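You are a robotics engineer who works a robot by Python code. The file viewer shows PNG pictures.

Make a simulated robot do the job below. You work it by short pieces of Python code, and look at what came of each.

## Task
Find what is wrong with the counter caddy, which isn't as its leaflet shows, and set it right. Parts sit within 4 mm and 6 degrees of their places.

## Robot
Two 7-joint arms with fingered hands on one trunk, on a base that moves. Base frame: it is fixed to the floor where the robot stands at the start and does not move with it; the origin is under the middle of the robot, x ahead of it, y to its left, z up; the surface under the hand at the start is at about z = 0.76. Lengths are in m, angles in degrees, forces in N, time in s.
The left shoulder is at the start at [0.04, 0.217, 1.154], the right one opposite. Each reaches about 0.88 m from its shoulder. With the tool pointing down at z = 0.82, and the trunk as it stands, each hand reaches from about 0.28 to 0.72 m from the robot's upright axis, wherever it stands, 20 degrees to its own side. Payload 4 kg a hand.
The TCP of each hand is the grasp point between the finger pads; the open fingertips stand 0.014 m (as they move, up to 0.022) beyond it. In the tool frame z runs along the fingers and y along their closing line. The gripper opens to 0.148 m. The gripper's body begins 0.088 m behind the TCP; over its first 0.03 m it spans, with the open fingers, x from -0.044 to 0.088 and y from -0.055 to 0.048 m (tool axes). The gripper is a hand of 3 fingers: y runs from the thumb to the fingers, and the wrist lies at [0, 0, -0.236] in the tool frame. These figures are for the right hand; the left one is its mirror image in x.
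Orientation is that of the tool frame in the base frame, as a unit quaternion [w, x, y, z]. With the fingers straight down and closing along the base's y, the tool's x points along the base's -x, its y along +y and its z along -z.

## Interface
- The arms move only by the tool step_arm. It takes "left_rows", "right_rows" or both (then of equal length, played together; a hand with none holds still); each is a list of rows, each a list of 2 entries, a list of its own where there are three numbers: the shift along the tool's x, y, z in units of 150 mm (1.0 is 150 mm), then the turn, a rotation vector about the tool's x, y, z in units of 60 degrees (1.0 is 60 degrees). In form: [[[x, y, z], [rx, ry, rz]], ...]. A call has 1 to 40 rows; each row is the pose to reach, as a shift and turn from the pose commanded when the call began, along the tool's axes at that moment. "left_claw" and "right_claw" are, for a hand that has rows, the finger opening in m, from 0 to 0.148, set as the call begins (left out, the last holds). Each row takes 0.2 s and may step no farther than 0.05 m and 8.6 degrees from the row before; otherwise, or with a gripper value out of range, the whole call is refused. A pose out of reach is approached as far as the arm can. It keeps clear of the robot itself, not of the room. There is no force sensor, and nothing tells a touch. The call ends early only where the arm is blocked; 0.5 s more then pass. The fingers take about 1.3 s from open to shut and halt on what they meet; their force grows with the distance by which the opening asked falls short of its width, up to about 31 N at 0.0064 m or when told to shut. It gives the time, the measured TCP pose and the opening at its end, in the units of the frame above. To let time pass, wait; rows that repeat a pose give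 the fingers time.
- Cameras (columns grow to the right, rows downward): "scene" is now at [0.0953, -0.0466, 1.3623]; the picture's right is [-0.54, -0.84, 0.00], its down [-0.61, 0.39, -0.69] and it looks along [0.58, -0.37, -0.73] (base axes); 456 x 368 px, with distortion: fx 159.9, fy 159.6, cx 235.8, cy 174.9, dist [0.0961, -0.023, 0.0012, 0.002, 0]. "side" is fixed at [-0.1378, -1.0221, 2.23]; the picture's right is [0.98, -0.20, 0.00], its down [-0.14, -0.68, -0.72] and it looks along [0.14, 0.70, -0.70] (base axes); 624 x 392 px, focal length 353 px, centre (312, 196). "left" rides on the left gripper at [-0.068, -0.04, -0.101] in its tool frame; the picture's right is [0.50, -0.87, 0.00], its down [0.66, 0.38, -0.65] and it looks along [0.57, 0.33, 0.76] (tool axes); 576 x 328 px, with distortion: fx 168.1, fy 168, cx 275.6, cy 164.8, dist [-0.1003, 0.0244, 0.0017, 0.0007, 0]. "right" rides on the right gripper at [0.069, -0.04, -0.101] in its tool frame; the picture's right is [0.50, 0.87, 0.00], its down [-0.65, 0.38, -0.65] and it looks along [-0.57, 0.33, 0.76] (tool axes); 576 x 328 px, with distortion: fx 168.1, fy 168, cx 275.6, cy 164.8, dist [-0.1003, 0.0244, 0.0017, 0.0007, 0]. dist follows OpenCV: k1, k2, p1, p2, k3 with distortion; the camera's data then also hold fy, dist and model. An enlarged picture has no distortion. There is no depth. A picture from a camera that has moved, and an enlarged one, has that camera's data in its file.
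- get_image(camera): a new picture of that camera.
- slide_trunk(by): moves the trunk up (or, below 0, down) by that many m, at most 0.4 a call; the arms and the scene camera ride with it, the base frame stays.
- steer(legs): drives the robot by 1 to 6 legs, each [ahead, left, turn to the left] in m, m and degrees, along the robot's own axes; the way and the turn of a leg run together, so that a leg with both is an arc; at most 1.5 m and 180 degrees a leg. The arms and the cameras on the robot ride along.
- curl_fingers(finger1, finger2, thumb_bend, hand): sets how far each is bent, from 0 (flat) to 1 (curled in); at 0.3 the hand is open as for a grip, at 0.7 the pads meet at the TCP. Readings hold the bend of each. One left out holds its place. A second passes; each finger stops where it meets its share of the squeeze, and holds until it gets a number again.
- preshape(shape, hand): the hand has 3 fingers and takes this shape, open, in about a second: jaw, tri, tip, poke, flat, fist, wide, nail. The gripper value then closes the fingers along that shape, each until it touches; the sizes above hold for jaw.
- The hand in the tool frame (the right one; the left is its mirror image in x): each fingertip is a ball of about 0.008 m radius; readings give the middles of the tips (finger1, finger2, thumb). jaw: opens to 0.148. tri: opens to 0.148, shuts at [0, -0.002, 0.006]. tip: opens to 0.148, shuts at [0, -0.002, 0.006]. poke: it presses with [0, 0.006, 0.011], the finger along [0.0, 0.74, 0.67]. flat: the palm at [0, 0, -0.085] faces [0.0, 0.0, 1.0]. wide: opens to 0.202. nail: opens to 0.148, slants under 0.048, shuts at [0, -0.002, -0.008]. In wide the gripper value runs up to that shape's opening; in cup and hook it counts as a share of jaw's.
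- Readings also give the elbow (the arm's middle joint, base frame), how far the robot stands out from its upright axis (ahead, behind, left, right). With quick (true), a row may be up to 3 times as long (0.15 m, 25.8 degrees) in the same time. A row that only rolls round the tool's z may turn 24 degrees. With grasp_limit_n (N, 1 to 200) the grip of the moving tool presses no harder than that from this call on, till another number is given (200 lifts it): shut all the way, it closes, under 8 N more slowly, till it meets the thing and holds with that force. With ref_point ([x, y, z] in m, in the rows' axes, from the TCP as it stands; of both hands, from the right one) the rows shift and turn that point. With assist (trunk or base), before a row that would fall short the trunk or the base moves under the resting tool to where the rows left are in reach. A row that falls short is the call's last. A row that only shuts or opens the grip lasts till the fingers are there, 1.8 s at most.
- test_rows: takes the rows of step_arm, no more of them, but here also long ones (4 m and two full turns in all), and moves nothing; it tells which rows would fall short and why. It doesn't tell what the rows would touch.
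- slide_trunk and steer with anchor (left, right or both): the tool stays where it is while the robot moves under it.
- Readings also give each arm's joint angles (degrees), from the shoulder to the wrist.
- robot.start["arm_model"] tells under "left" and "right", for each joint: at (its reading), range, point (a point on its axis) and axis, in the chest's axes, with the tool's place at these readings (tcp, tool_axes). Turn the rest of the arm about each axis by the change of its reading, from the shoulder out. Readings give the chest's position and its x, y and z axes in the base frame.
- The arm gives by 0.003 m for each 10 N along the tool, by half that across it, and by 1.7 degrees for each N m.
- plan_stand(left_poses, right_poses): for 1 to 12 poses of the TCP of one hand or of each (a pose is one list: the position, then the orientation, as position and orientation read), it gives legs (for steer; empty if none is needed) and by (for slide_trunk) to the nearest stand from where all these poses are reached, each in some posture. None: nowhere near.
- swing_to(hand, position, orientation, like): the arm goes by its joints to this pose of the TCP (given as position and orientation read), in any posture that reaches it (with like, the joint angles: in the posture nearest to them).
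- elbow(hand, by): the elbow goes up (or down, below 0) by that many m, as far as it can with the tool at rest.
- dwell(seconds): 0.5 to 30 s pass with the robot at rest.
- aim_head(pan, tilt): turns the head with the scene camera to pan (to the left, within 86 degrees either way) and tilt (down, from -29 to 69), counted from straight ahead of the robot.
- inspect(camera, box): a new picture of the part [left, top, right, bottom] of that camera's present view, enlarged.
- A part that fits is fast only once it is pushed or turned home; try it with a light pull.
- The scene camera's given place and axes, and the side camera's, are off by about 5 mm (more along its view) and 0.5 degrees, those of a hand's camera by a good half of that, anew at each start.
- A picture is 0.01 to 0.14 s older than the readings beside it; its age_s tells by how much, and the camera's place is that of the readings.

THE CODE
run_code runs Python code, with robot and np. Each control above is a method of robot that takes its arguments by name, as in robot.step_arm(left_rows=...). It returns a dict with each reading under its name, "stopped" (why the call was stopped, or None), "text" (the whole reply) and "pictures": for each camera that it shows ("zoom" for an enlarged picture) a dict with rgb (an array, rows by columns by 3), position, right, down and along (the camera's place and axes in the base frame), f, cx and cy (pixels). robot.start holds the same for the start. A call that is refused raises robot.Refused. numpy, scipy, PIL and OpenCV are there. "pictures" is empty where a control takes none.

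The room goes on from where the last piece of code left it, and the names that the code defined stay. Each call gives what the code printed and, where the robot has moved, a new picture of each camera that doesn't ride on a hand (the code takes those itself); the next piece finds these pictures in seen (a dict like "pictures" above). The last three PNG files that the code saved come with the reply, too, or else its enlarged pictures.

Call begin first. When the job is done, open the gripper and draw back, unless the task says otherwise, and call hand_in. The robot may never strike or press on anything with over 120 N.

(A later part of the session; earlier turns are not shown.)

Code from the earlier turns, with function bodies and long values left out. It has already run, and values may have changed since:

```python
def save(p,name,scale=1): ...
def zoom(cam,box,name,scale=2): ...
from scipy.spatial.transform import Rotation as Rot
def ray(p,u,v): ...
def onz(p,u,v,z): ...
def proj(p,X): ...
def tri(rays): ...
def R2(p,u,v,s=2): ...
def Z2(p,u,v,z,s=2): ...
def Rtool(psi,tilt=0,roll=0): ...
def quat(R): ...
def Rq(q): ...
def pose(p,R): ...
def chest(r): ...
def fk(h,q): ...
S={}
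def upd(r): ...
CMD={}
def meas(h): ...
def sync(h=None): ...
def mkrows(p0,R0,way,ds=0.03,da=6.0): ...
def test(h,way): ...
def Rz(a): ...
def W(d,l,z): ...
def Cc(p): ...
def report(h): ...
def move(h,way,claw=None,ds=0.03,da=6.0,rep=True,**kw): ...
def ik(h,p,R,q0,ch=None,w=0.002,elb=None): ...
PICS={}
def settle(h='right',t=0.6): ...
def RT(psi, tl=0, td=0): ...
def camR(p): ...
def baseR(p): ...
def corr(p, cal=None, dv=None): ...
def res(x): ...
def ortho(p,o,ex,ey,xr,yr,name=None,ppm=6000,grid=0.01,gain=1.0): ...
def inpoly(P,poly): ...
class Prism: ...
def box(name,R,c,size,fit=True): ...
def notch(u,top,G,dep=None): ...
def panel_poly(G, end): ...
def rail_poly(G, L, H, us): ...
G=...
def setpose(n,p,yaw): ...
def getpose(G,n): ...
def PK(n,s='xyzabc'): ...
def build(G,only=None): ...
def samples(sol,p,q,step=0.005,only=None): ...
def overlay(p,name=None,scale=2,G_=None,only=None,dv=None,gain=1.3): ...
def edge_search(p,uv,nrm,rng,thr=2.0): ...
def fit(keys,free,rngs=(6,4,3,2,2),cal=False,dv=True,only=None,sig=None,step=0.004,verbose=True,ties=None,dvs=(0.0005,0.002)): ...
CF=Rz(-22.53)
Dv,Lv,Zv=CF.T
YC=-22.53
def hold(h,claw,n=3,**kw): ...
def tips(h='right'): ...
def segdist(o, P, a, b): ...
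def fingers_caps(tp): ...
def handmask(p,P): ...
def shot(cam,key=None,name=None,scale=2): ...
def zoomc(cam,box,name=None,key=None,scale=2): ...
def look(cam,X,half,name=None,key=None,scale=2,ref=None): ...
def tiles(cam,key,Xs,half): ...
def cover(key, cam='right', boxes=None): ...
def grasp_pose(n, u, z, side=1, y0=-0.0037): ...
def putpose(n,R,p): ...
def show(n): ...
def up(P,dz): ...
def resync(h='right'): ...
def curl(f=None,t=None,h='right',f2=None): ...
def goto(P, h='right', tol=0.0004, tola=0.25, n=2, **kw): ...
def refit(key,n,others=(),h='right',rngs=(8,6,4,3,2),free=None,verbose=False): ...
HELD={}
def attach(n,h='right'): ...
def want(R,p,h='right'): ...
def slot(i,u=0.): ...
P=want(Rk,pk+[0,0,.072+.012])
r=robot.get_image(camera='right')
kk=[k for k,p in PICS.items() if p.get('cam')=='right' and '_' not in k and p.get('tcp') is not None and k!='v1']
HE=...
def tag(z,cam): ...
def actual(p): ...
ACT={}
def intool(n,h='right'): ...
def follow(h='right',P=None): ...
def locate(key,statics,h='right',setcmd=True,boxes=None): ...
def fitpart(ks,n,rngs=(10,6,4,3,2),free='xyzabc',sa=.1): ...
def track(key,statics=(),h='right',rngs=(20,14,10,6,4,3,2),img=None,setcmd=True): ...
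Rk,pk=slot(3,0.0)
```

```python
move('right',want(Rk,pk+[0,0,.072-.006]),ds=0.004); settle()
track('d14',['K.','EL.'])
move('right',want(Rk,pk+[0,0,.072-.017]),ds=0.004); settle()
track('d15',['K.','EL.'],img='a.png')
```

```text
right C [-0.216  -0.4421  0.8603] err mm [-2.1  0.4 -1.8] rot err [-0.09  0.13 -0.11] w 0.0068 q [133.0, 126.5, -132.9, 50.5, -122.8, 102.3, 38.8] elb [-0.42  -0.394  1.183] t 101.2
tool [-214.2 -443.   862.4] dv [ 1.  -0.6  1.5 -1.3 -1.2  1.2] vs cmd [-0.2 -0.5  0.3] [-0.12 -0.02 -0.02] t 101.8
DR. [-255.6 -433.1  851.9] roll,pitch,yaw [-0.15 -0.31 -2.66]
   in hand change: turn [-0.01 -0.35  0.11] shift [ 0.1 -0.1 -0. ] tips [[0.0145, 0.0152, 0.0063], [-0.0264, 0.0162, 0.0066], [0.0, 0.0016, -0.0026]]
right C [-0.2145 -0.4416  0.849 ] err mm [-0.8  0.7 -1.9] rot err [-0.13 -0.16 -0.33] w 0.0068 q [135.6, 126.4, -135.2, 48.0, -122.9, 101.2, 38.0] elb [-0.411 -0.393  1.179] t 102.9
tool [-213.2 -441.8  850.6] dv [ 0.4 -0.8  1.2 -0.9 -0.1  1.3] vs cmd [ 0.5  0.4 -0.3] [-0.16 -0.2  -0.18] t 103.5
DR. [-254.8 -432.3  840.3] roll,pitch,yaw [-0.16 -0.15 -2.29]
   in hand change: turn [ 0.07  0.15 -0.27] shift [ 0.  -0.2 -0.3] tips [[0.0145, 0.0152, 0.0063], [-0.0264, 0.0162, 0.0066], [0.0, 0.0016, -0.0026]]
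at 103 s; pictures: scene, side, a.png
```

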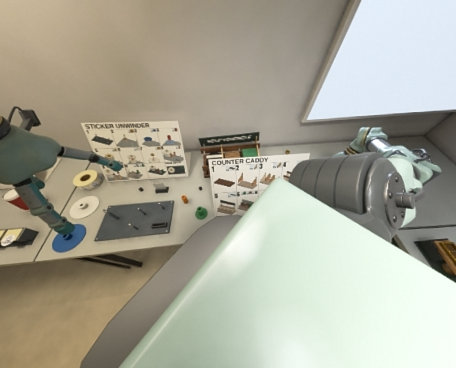

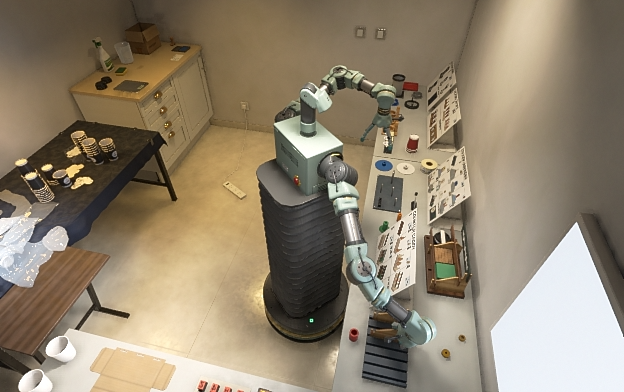

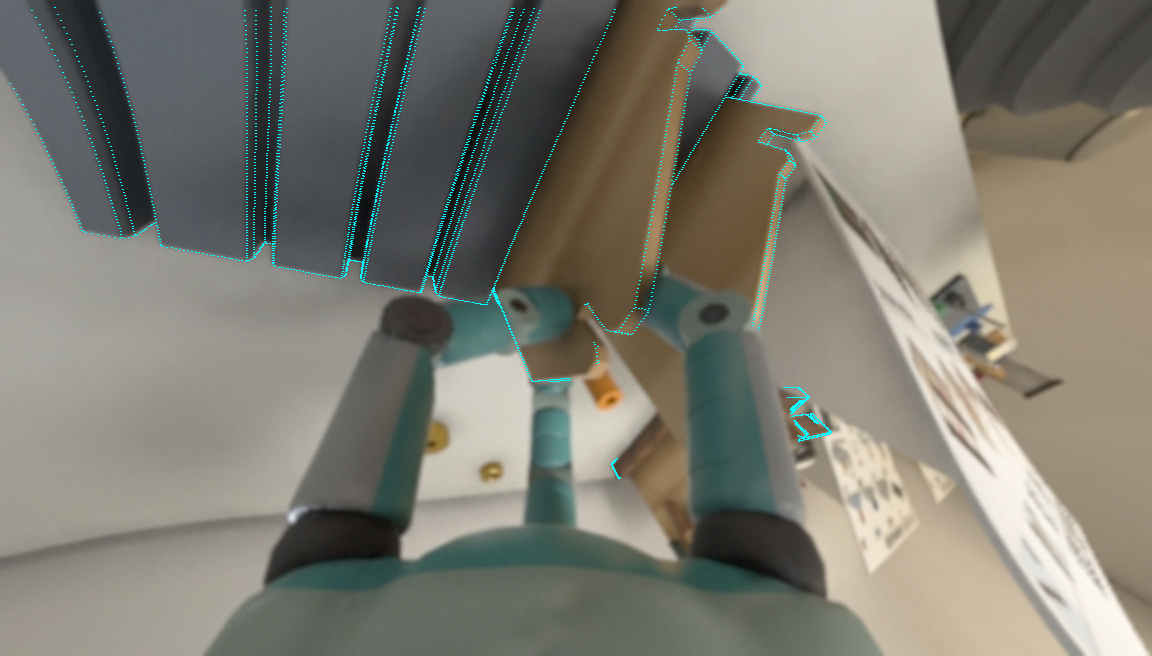

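```python
hold('right',0.06,n=3); HELD.pop('right'); tips()
move('right',up(CMD['right'],.04),ds=0.01); settle()
ks=locate('d16',['K.','EL.']); fitpart(ks,'DR.')
putpose('DR.',Rk,np.r_[getpose(G,'DR.')[1][:2],.8397])
gp=grasp_pose('DR.',.044,.012,y0=-0.003)
move('right',up(gp,.045),claw=0.035); settle(); ks=locate('d17',['K.','EL.','DR.'])
move('right',gp,ds=0.01); settle(); ks=locate('d18',['K.','EL.','DR.']); move('right',gp)
hold('right',0.0,n=5,grasp_limit_n=15); tips()
ks=locate('d19',['K.','EL.']); fitpart(ks,'DR.'); attach('DR.')
move('right',up(CMD['right'],.008),ds=0.004); settle(t=1.5); track('d20',['K.','EL.'],img='a.png'); overlay(PICS['d20_4'],'b.png')
```

```text
0.0605 [0.54, 0.54, 0.54] [[0.0325, 0.0188, 0.0062], [-0.0326, 0.0181, 0.0055], [0.0003, -0.0374, 0.0057]]
right C [-0.2145 -0.4422  0.8901] err mm [-1.2 -0.4 -0.5] rot err [0.04 0.08 0.33] w 0.0606 q [126.9, 126.0, -128.9, 55.9, -121.2, 104.0, 41.1] elb [-0.426 -0.404  1.204] t 106.6
tool [-213.2 -442.2  890.7] dv [ 0.7 -0.6  0.3  0.  -0.8  1.4] vs cmd [ 0.  -0.4  0.1] [ 0.07 -0.01  0.46] t 107.2
DR. [-255.2 -431.9  839.7] roll,pitch,yaw [ 0.18  0.01 -2.5 ]
right C [-0.213  -0.4308  0.9033] err mm [-1.9 -0.1  0.6] rot err [ 0.21  0.15 -0.23] w 0.0337 q [120.4, 134.8, -123.0, 87.4, -139.2, 95.0, 67.2] elb [-0.488 -0.418  1.202] t 108.5
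tool [-211.9 -430.8  902.1] dv [ 1.2  0.1 -0.5  0.3 -1.4  1.3] vs cmd [-0.8 -0.1 -0.6] [ 0.17  0.16 -0.24] t 109.1
right C [-0.2114 -0.4301  0.8583] err mm [-0.2  0.6  0.6] rot err [ 0.07  0.25 -0.12] w 0.0352 q [126.2, 135.3, -129.6, 81.7, -139.8, 89.7, 67.1] elb [-0.479 -0.407  1.178] t 110.5
tool [-211.3 -429.9  858.5] dv [ 0.3 -0.1  0.8 -0.3 -0.6  0.6] vs cmd [-0.2  0.8  0.8] [ 0.16  0.12 -0.26] t 111.1
right C [-0.2121 -0.4305  0.8563] err mm [-0.9  0.2 -1.4] rot err [ 0.04 -0.23  0.13] w 0.0352 q [126.2, 135.5, -129.6, 81.7, -139.8, 89.2, 66.6] elb [-0.482 -0.407  1.176] t 111.5
0.0078 [0.71, 0.71, 0.67] [[0.0049, 0.0041, 0.0045], [-0.0059, 0.005, 0.0042], [-0.0002, -0.0123, 0.0047]]
tool [-210.9 -430.9  857.7] dv [ 1.  -0.5  0.8 -1.2 -0.5  0.8] vs cmd [ 0.2 -0.2 -0. ] [ 0.01 -0.3   0.22] t 113.6
DR. [-254.8 -433.6  840.5] roll,pitch,yaw [ 1.08 -0.28 -2.04]
right C [-0.2108 -0.4313  0.864 ] err mm [ 0.2 -0.4 -1.7] rot err [ 0.05 -0.04 -0.09] w 0.0076 q [125.0, 135.3, -128.6, 82.7, -139.5, 89.8, 67.0] elb [-0.484 -0.408  1.184] t 114.4
tool [-210.4 -430.9  865.2] dv [ 0.4 -0.4  0.9 -0.8  0.2  0.5] vs cmd [ 0.5 -0.  -0.5] [-0.   -0.02  0.01] t 115.9
DR. [-253.8 -433.4  846.5] roll,pitch,yaw [ 1.01 -2.17 -2.32]
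   in hand change: turn [ 0.07 -1.87  0.29] shift [-0.4  0.2  1.5] tips [[0.0049, 0.0041, 0.0045], [-0.0059, 0.005, 0.0042], [-0.0002, -0.0123, 0.0047]]
at 116 s; pictures: scene, side, a.png, b.png
```

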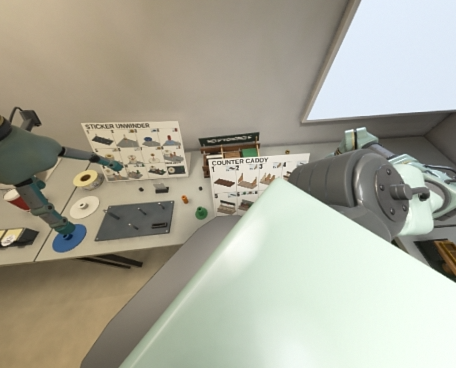

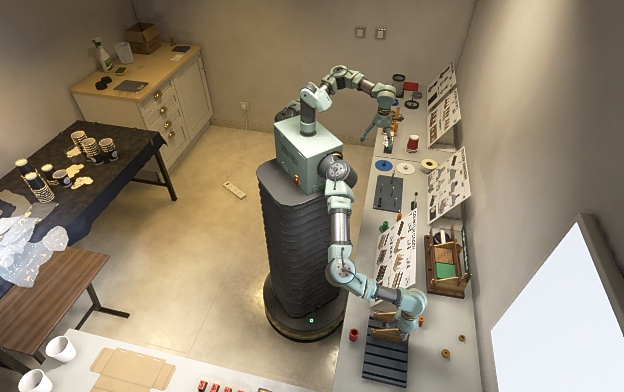

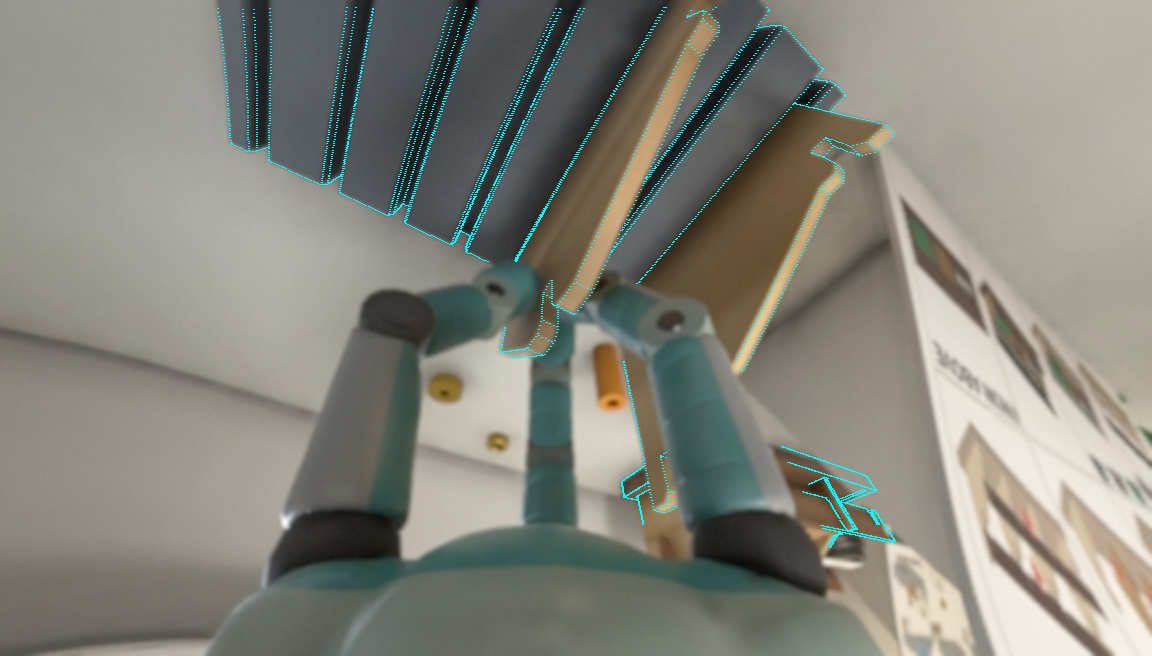

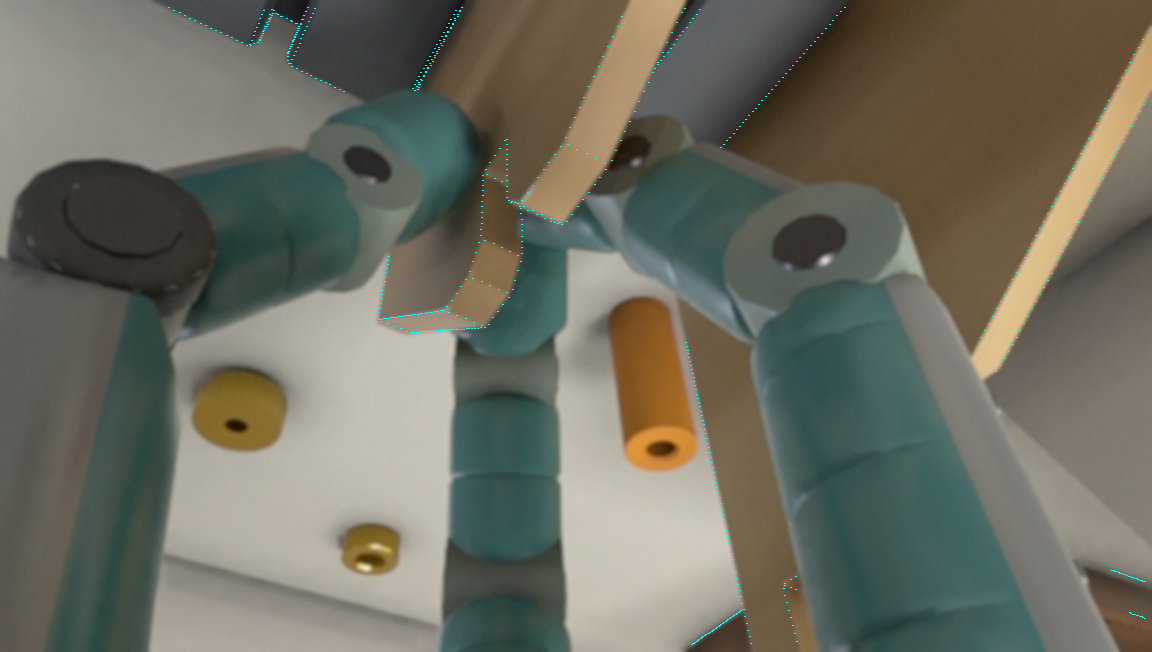

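```python
settle(t=8); track('d21',['K.','EL.'])
move('right',up(CMD['right'],.019),ds=0.004); settle(t=1.0); track('d22',['K.','EL.'],img='a.png')
settle(t=8); track('d23',['K.','EL.'])
```

```text
tool [-210.4 -430.9  865.2] dv [ 0.5 -0.4  0.9 -0.7  0.2  0.5] vs cmd [-0. -0. -0.] [ 0.01  0.   -0.  ] t 123.9
DR. [-253.9 -433.4  846.4] roll,pitch,yaw [ 1.03 -2.21 -2.32]
   in hand change: turn [-0.01 -0.04  0.  ] shift [-0. -0.  0.] tips [[0.0049, 0.0041, 0.0045], [-0.0059, 0.005, 0.0042], [-0.0002, -0.0123, 0.0047]]
right C [-0.2111 -0.4309  0.8841] err mm [-0.7  0.1 -0.1] rot err [ 0.07 -0.14  0.01] w 0.0075 q [122.1, 134.8, -126.0, 85.2, -138.6, 91.5, 67.6] elb [-0.485 -0.417  1.196] t 125.3
tool [-210.1 -431.   884.5] dv [ 0.4 -0.9  0.2 -1.2 -0.7  2.1] vs cmd [ 0.4 -0.1  0.3] [0.08 0.04 0.06] t 126.3
DR. [-253.3 -433.2  865.2] roll,pitch,yaw [ 2.1  -2.88 -2.45]
   in hand change: turn [-0.99 -0.72  0.14] shift [-0.2  0.3  0.6] tips [[0.0049, 0.0041, 0.0045], [-0.0059, 0.005, 0.0042], [-0.0002, -0.0123, 0.0047]]
tool [-210.1 -431.1  884.5] dv [ 0.5 -0.8  0.2 -1.2 -0.7  2. ] vs cmd [-0.1 -0.  -0. ] [-0. -0. -0.] t 134.3
DR. [-253.4 -433.2  865.1] roll,pitch,yaw [ 2.09 -2.89 -2.45]
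   in hand change: turn [ 0.01 -0.    0.  ] shift [ 0. -0.  0.] tips [[0.0049, 0.0041, 0.0045], [-0.0059, 0.005, 0.0042], [-0.0002, -0.0123, 0.0047]]
at 134 s; pictures: scene, side, a.png
```

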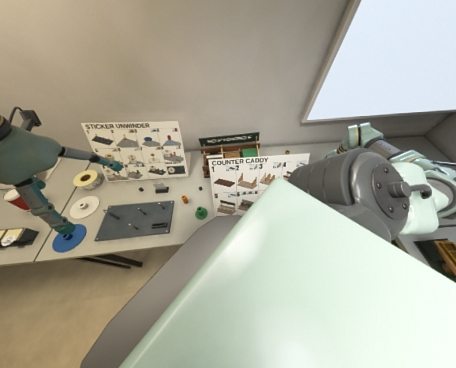

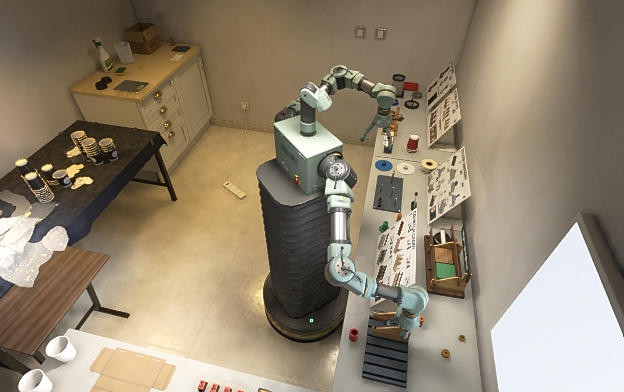

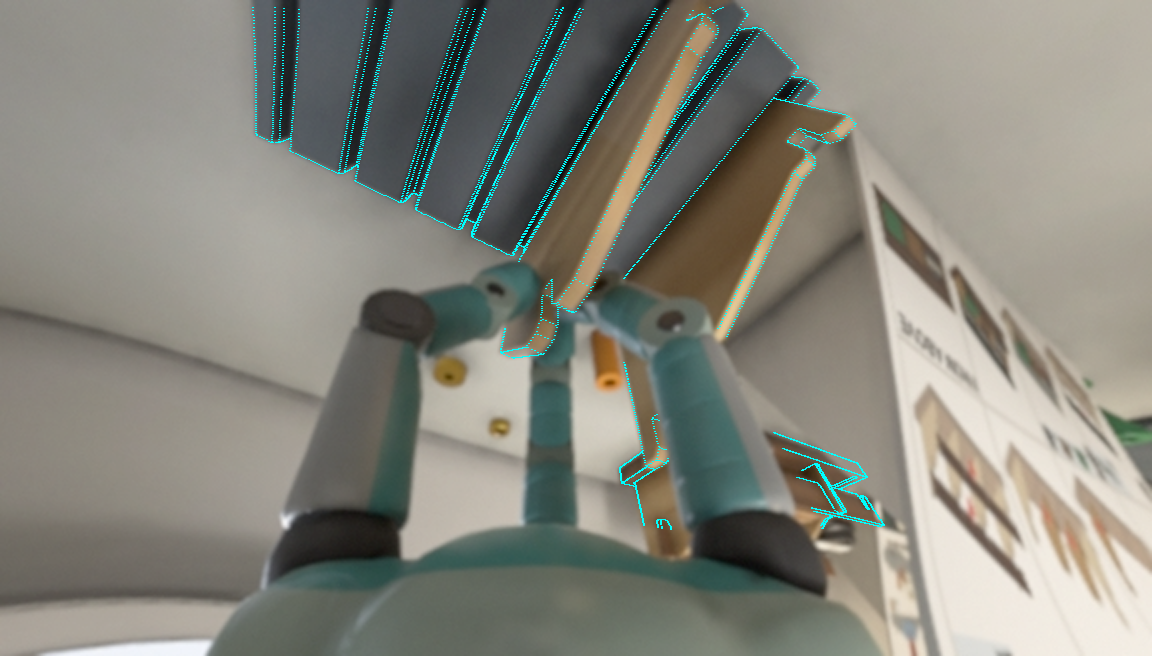

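```python
def dev(n,Rg,pg):
    R,p=getpose(G,n); d=Rg.T@(p-pg)*1000; a=np.degrees(Rot.from_matrix(Rg.T@R).as_rotvec()); print('   off target',d.round(1),a.round(2)); return d,a
def descend(Rg,pg,dzs,statics,key,h='right',ds=0.004,lim=(2.0,1.5),**kw):
    n=HELD[h][0]
    for dz in dzs:
        move(h,want(Rg,pg+[0,0,dz],h),ds=ds,da=2,rep=False); settle(h,0.5)
        ks=track(key,statics,h,**kw); d,a=dev(n,Rg,pg+[0,0,dz])
        if abs(d).max()>lim[0] or abs(a).max()>lim[1]: print('HALT at',dz); return False
    return True
pg=pk+[0,0,.072-.018]
ok=descend(Rk,pg,[.024,.012,.001],['K.','EL.'],'d24')
if ok:
    hold('right',0.04,n=3); HELD.pop('right')
    move('right',up(CMD['right'],.06),ds=0.015); settle()
    ks=locate('d25',['K.','EL.']); fitpart(ks,'DR.')
```

```text
tool [-211.3 -430.3  880.5] dv [ 0.1 -0.8  0.4 -0.9  0.7  1. ] vs cmd [-0.2 -0.5 -0. ] [-0.33  0.14  0.  ] t 135.6
DR. [-255.6 -433.4  863.7] roll,pitch,yaw [-0.78 -0.28 -2.75]
   in hand change: turn [ 0.43 -0.39  0.37] shift [ 0.  -0.2 -0.1] tips [[0.0046, 0.0055, 0.0055], [-0.0059, 0.005, 0.0042], [-0.0002, -0.0123, 0.0047]]
   off target [-0.3 -0.8  0.1] [-0.78 -0.28 -0.33]
tool [-211.4 -428.8  868.4] dv [ 1.2  0.  -0.  -0.1 -0.2  1.2] vs cmd [-0.5  0.6  0.2] [ 0.18 -0.22  0.02] t 137.5
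DR. [-255.5 -431.7  851.1] roll,pitch,yaw [-0.35 -0.69 -2.34]
   in hand change: turn [ 0.55 -0.47 -0.02] shift [-0.1  0.2  0.5] tips [[0.0046, 0.0055, 0.0055], [-0.0059, 0.005, 0.0042], [-0.0002, -0.0123, 0.0047]]
   off target [-0.3  0.8 -0.5] [-0.35 -0.69  0.08]
tool [-210.5 -429.8  857.6] dv [ 0.7 -0.4  0.1 -1.1  0.2  0.7] vs cmd [0.4 0.  0.2] [-0.31  0.45  0.03] t 139.0
DR. [-255.  -432.4  841.1] roll,pitch,yaw [ 0.47  0.6  -2.32]
   in hand change: turn [-0.8   0.16 -0.12] shift [ 0.   0.2 -0. ] tips [[0.0046, 0.0055, 0.0055], [-0.0059, 0.005, 0.0042], [-0.0002, -0.0123, 0.0047]]
   off target [0.2 0.1 0.6] [0.47 0.6  0.1 ]
right C [-0.2118 -0.4311  0.9173] err mm [-1.2 -1.3 -0.3] rot err [ 0.02 -0.11  0.08] w 0.039 q [116.4, 130.7, -123.1, 87.2, -137.1, 97.4, 68.2] elb [-0.474 -0.426  1.224] t 142.1
tool [-211.2 -430.4  917.4] dv [ 0.2 -0.2  0.1 -0.1 -0.5  1.4] vs cmd [-0.6 -0.6 -0.2] [0.09 0.07 0.03] t 142.7
DR. [-254.6 -432.1  839.6] roll,pitch,yaw [ 0.1   0.14 -2.23]
at 143 s; pictures: scene, side, 422_zoom.png, 423_zoom.png, 424_zoom.png
```

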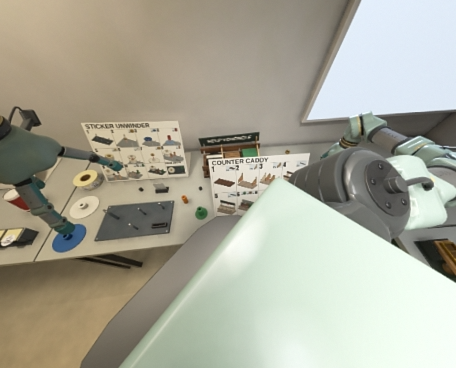

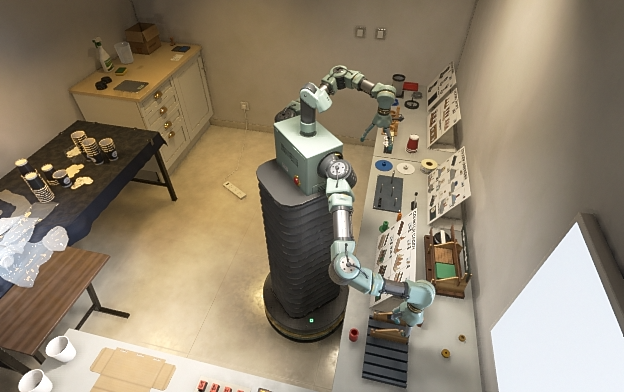

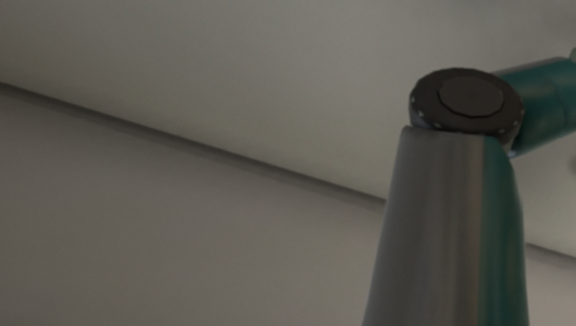

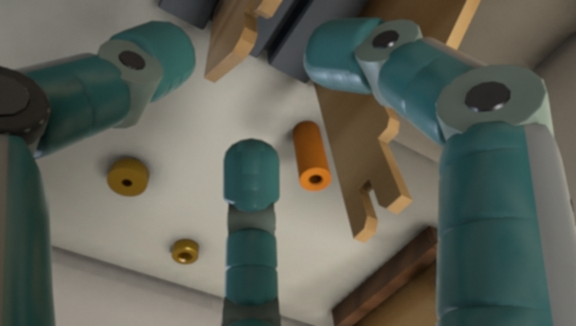

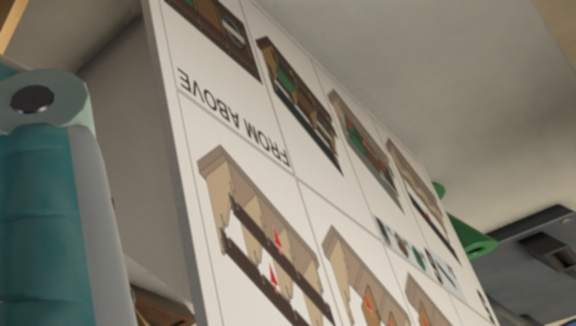

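```python
gh=grasp_pose('H.',0,-.013,side=-1,y0=-0.003); print(Cc(gh[0]),CF.T@gh[1])
way=[(W(-.2,-.45,1.1),Rtool(-22)),(W(-.2,-.45,1.12),Rtool(68)),(W(-.12,-.35,1.14),Rtool(158)),(W(-.02,-.1,1.13),Rtool(205)),(W(0.02,0,1.10),Rtool(245))]
print(test('right',way+[up(gh,.06),gh]))
move('right',way,claw=0.035); settle()
ks=locate('h1',['B.','ER.','DL.','RR.','RF.','G.']); fitpart(ks,'H.'); overlay(PICS['h1'],'a.png')
```

```text
[0.0744 0.0093 0.9196] [[ 0.0769  0.9966  0.031 ]
 [ 0.9919 -0.0733 -0.1039]
 [-0.1013  0.0387 -0.9941]]
right hand would fall short: row 4, 5, 6, 7 (row 4: joint 2, 7 at its end (1 is at the shoulder); short by 0.226 m and 39.0 degrees; another posture of the arm reaches the last pose; with assist the robot looks for a place from which the rows are in reach)
right fingertips at the last pose, as now bent (base frame): [[0.798, -0.169, 0.914], [0.776, -0.211, 0.918], [0.75, -0.171, 0.914]]
right C [ 0.0204 -0.0001  1.1027] err mm [ 0.4 -0.1  2.7] rot err [-0.09  0.07  0.09] w 0.0343 q [80.3, 65.8, -72.9, 75.3, -136.7, 119.4, -167.1] elb [-0.183 -0.201  1.311] t 154.4
tool [  20.2   -1.  1099.7] dv [-0.2 -0.6 -0.1 -1.7  0.9  0.2] vs cmd [ 0.2 -1.  -0.3] [-0.1  -0.01  0.01] t 155.0
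H. [ 71.4   8.2 925.7] roll,pitch,yaw [-2.35  5.12 85.8 ]
at 155 s; pictures: scene, side, a.png
```

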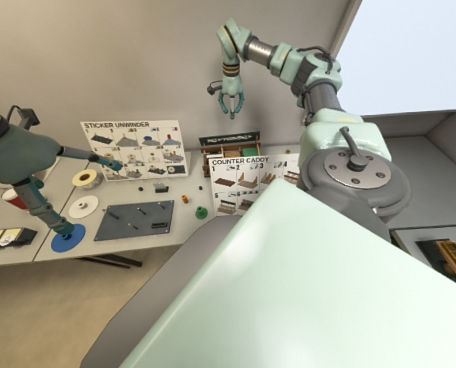

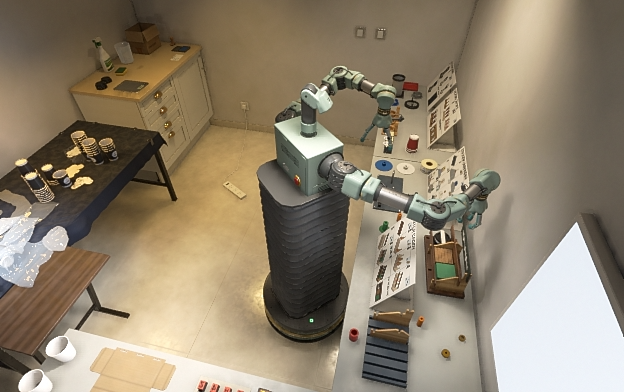

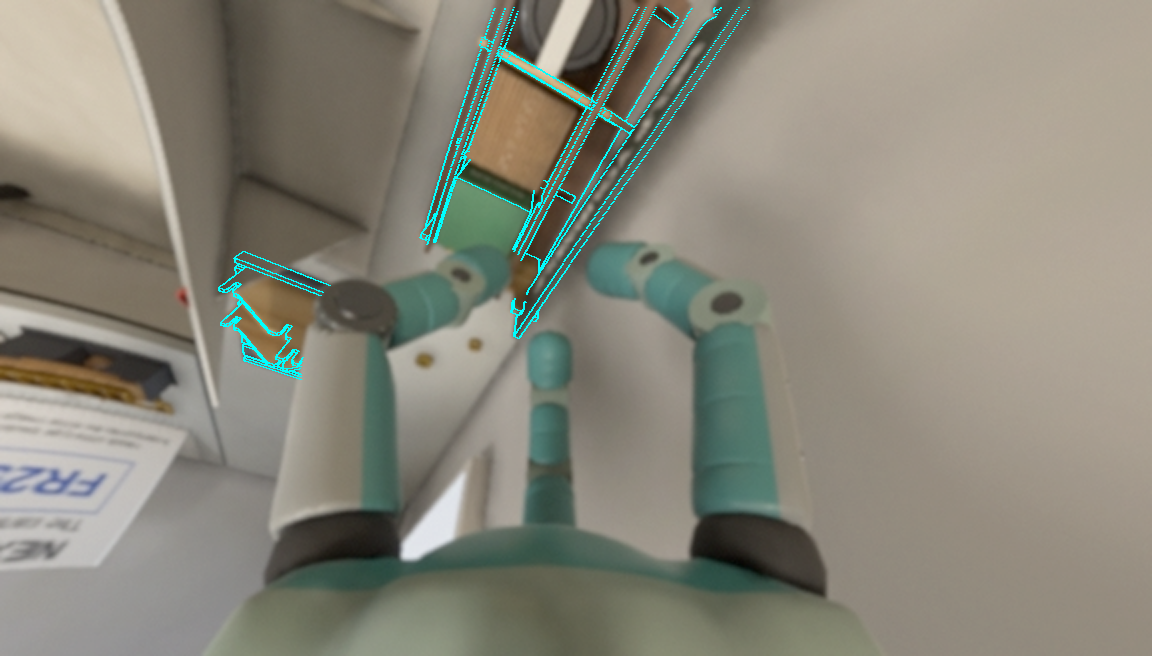

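```python
r=upd(robot.elbow(hand='right',by=0.08)); settle(); sync('right'); report('right'); print(S['chest position'])
putpose('H.',Rot.from_euler('ZYX',[63.1,5.7,-2.3],degrees=True).as_matrix(),[.7724,-.181,.9263])
gh=grasp_pose('H.',0,-.013,side=-1,y0=-0.003)
print(test('right',[up(gh,.1),up(gh,.05),gh,(W(0.064,0,.94),Rtool(247.5)),(W(0.064,0,1.02),Rtool(247.5)),(W(0.0,0,1.12),Rtool(247.5))]))
```

```text
right C [ 0.019  -0.0005  1.0993] err mm [0. 0. 0.] rot err [0. 0. 0.] w 0.0343 q [112.5, 63.5, -125.3, 75.4, -104.5, 93.1, -155.4] elb [-0.183 -0.194  1.388] t 157.5
[0.0776, 0.1549, 1.3336]
every row is in reach
right fingertips at the last pose, as now bent (base frame): [[0.723, -0.148, 1.116], [0.706, -0.188, 1.116], [0.679, -0.153, 1.116]]
at 157 s; pictures: scene, side
```

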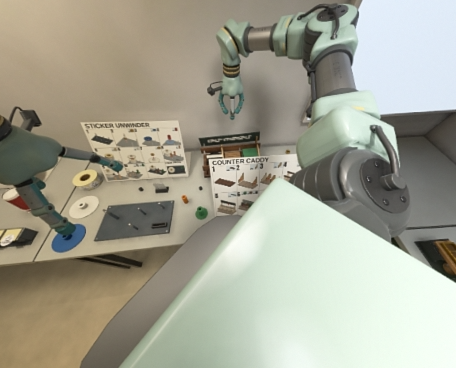

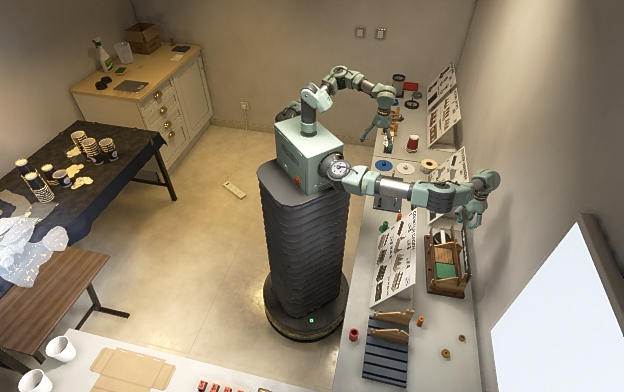

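```python
CAD=['B.','ER.','DL.','RR.','RF.','G.']
move('right',[(gh[0]+[0,0,.10]-Dv*.03,gh[1])],ds=0.02)
move('right',[up(gh,.045)],ds=0.01); settle()
ks=locate('h2',CAD); fitpart(ks,'H.'); overlay(PICS['h2'],'a.png')
look('side',gh[0]+[0,0,.15],60,'b.png')
```

```text
right C [0.0458 0.0102 1.0221] err mm [1.2 1.2 2.6] rot err [ 0.3  -0.35 -0.14] w 0.0343 q [99.3, 56.0, -124.1, 65.3, -103.6, 84.3, -150.7] elb [-0.167 -0.141  1.354] t 159.7
right C [0.0755 0.0088 0.9672] err mm [ 1.  -0.3  2.7] rot err [ 0.27 -0.19 -0.15] w 0.0343 q [87.8, 49.5, -120.5, 47.5, -97.1, 79.6, -159.4] elb [-0.163 -0.099  1.309] t 161.5
tool [ 75.5   8.6 967.9] dv [-0.1  0.2  0.5 -1.3 -0.5 -1. ] vs cmd [ 0.9 -0.5  3.5] [ 0.21 -0.28 -0.24] t 162.1
H. [ 71.1   9.5 927.9] roll,pitch,yaw [-2.26  5.09 85.65]
at 162 s; pictures: scene, side, a.png, b.png
```

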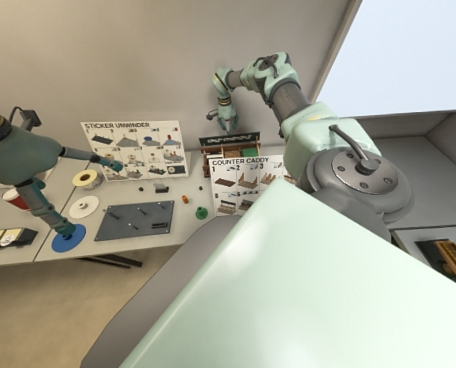

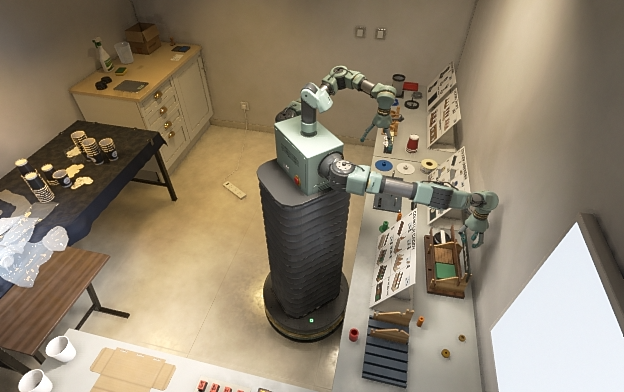

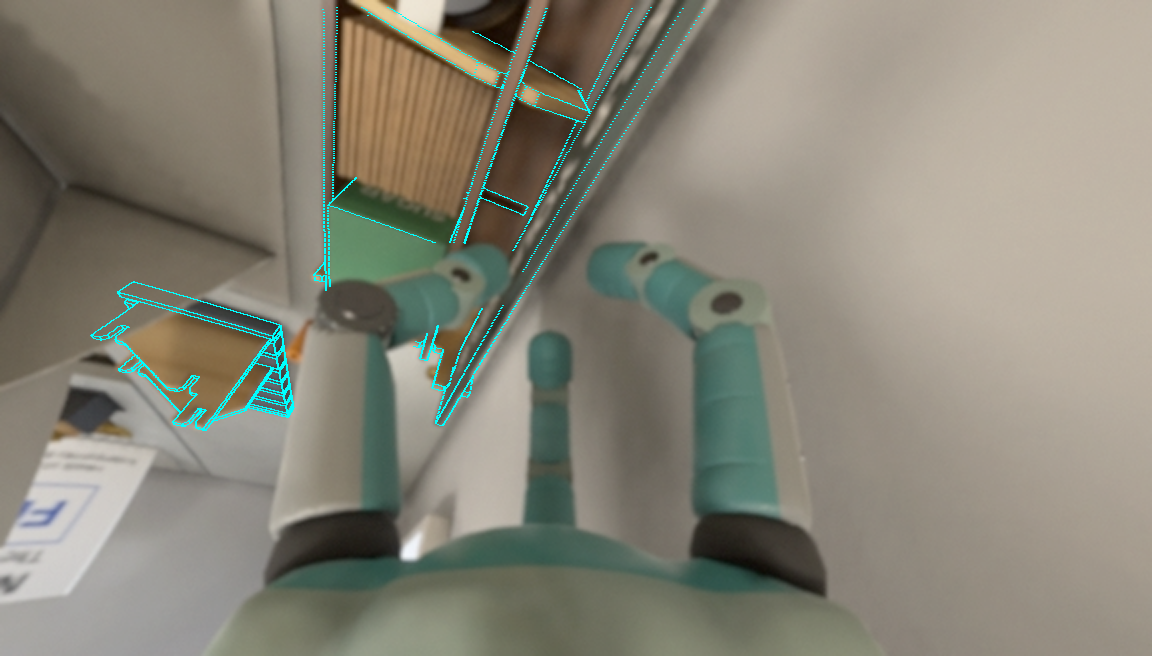

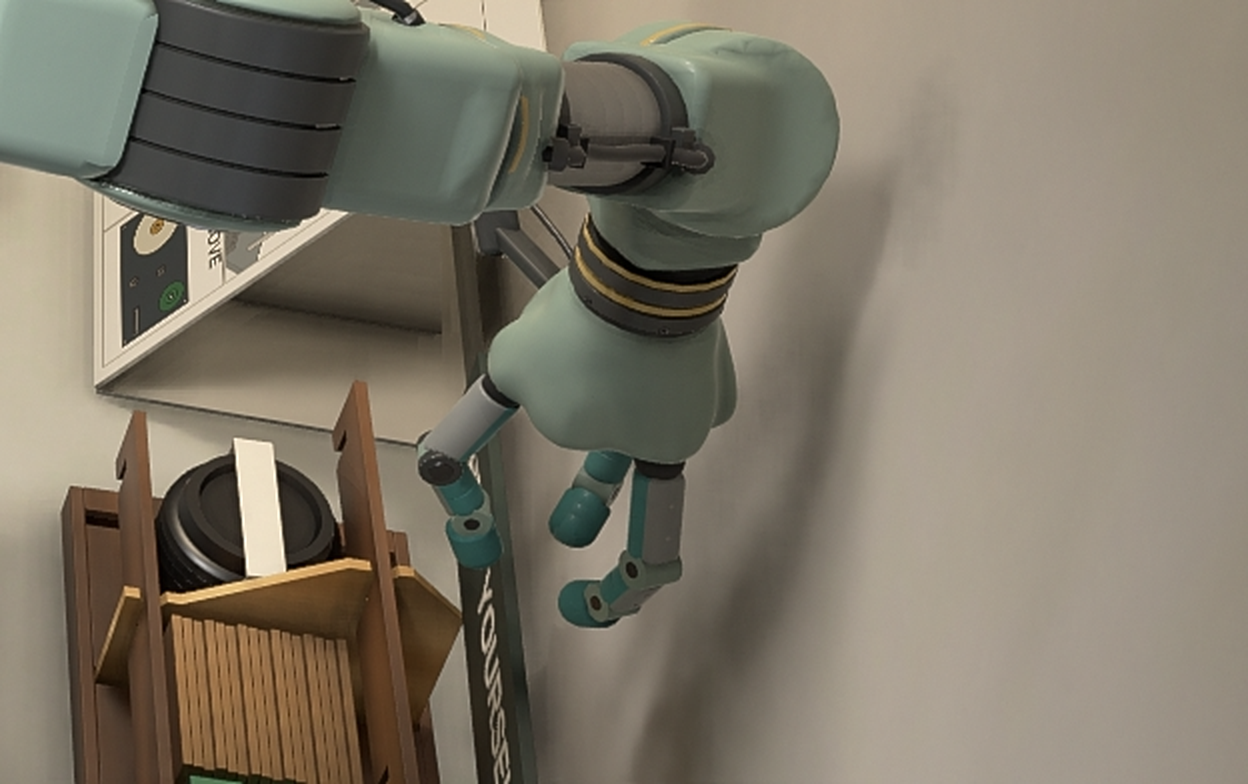

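```python
gh=grasp_pose('H.',0,-.014,side=-1,y0=-0.003)
move('right',gh,ds=0.008); settle(); ks=locate('h3',CAD); fitpart(ks,'H.')
gh=grasp_pose('H.',0,-.014,side=-1,y0=-0.003); move('right',gh)
hold('right',0.0,n=5,grasp_limit_n=15); tips()
ks=locate('h4',CAD); fitpart(ks,'H.'); attach('H.'); overlay(PICS['h4'],'a.png')
z=look('side',W(0,0,.87),45,None,'h4s'); overlay(z,'b.png')
```

```text
right C [0.0741 0.0075 0.9189] err mm [-0.3 -1.1 -1.2] rot err [0.02 0.15 0.43] w 0.0343 q [80.0, 46.6, -117.5, 40.0, -93.5, 75.5, -162.6] elb [-0.169 -0.083  1.275] t 164.4
tool [ 73.8   7.3 920.1] dv [-0.8  0.1  0.7 -1.9 -0.3 -1.1] vs cmd [-0.6 -1.2  0. ] [-0.01  0.19  0.18] t 165.0
H. [ 71.1   8.6 927.4] roll,pitch,yaw [-2.28  5.27 85.62]
right C [0.0741 0.0095 0.9182] err mm [-0.2  1.9 -1.4] rot err [-0.17 -0.03 -0.3 ] w 0.0343 q [80.1, 46.3, -117.8, 40.3, -93.9, 75.4, -161.4] elb [-0.168 -0.081  1.272] t 165.5
0.0051 [0.71, 0.71, 0.68] [[0.0062, 0.0045, 0.0061], [-0.0054, 0.0047, 0.0049], [-0.0009, -0.0111, 0.0061]]
tool [ 74.2   9.3 919. ] dv [-0.2  0.4  1.1 -0.1  0.1 -0.1] vs cmd [-0.1  1.7 -0.5] [-0.2  -0.01 -0.2 ] t 167.9
H. [ 70.3   8.6 928.6] roll,pitch,yaw [-1.76  4.56 86.13]
at 168 s; pictures: scene, side, a.png, b.png
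```

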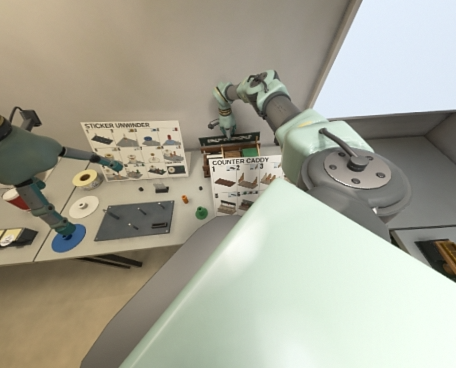

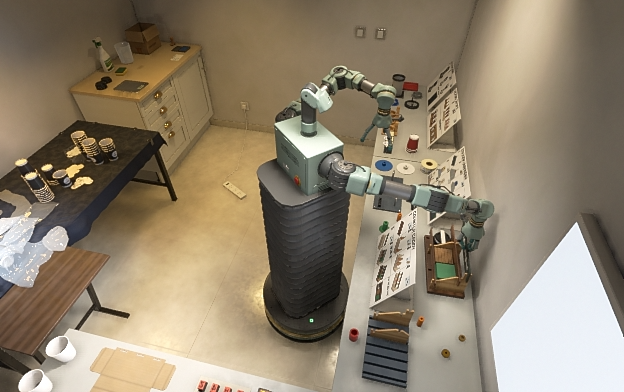

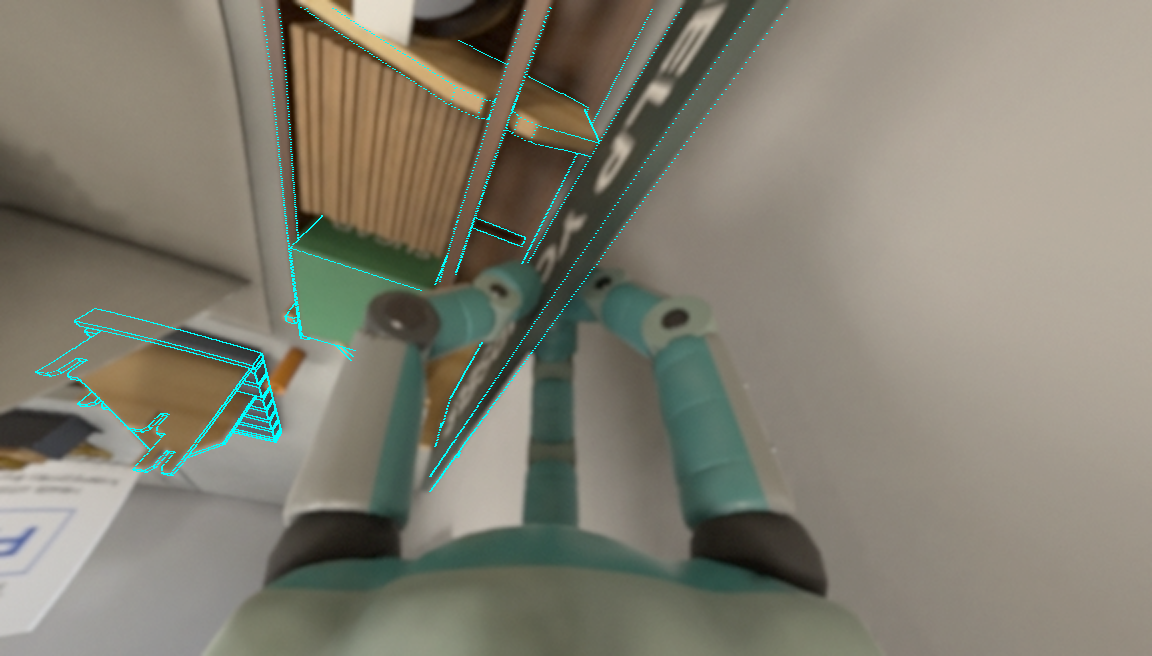

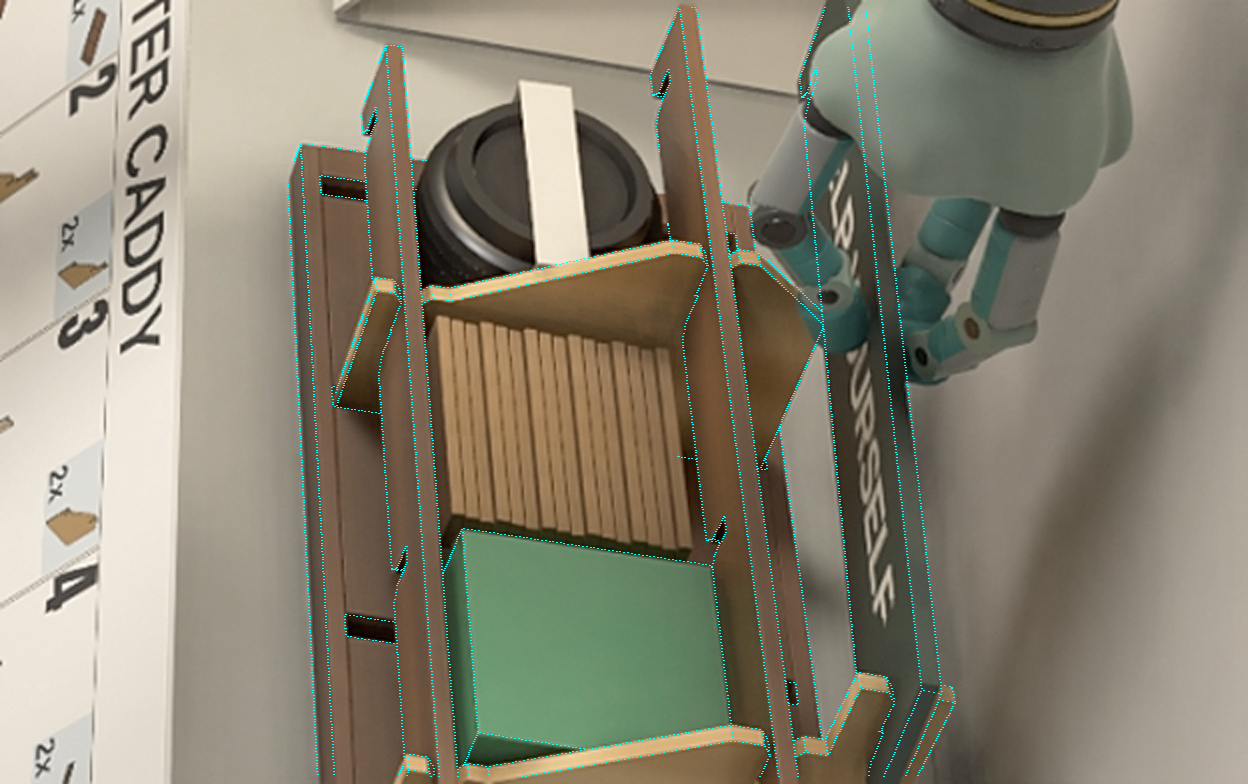

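```python
ZP=.8452   # top of the panels' front part when seated
RL=Rz(YC+90); RP=Rz(YC)
def cad_check(ks,names=('ER.','DL.','RR.','RF.'),rngs=(14,10,6,4,3,2)):
    fit(ks,sum([PK(n) for n in names],[]),rngs=rngs,dv=False,only=list(names),verbose=False)
    for n in names: show(n)
P=want(RL,W(.0608,0.001,ZP+.075+.02+.001)); print(test('right',[P,up(P,.06)]))
move('right',P,ds=0.003,da=1); settle()
for n,l in [('ER.',-.15),('DL.',.05)]: putpose(n,RP,W(0,l,ZP))
putpose('RF.',RL,W(-.0617,0,ZP)); putpose('RR.',RL,W(.0329,0,ZP+.0395))
ks=track('h5',['B.','G.'],img='a.png'); z=look('side',W(0,0,.87),45,None,'h5s'); cad_check(ks+['h5s']); overlay(z,'b.png')
```

```text
every row is in reach
right fingertips at the last pose, as now bent (base frame): [[0.77, -0.182, 0.986], [0.766, -0.192, 0.986], [0.753, -0.181, 0.985]]
right C [0.0661 0.0027 0.932 ] err mm [ 1.8 -0.1  0.3] rot err [ 0.49 -0.19  0.12] w 0.0051 q [82.1, 52.1, -115.8, 47.7, -92.5, 74.0, -165.0] elb [-0.169 -0.117  1.287] t 169.9
tool [ 64.9   2.7 932.7] dv [-0.5  0.1  1.3 -0.6  1.4 -0.1] vs cmd [ 0.6 -0.1  1.1] [ 0.29 -0.06  0.22] t 170.5
H. [ 60.9   0.2 942.3] roll,pitch,yaw [-1.58 -0.27 89.91]
   in hand change: turn [-1.51 -0.    0.33] shift [-0.7 -0.5 -0. ] tips [[0.0062, 0.0045, 0.0061], [-0.0054, 0.0047, 0.0049], [-0.0009, -0.0111, 0.0061]]
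ER. [  -0.2 -148.6  845.7] roll,pitch,yaw [-1.41  0.19  0.12]
DL. [ -0.2  50.9 844.9] roll,pitch,yaw [-1.45  0.27  0.06]
RR. [ 33.    1.3 884.4] roll,pitch,yaw [ 0.28  0.34 89.91]
RF. [-62.   -0.9 845.2] roll,pitch,yaw [ 0.12 -0.04 90.  ]
at 170 s; pictures: scene, side, a.png, b.png
```

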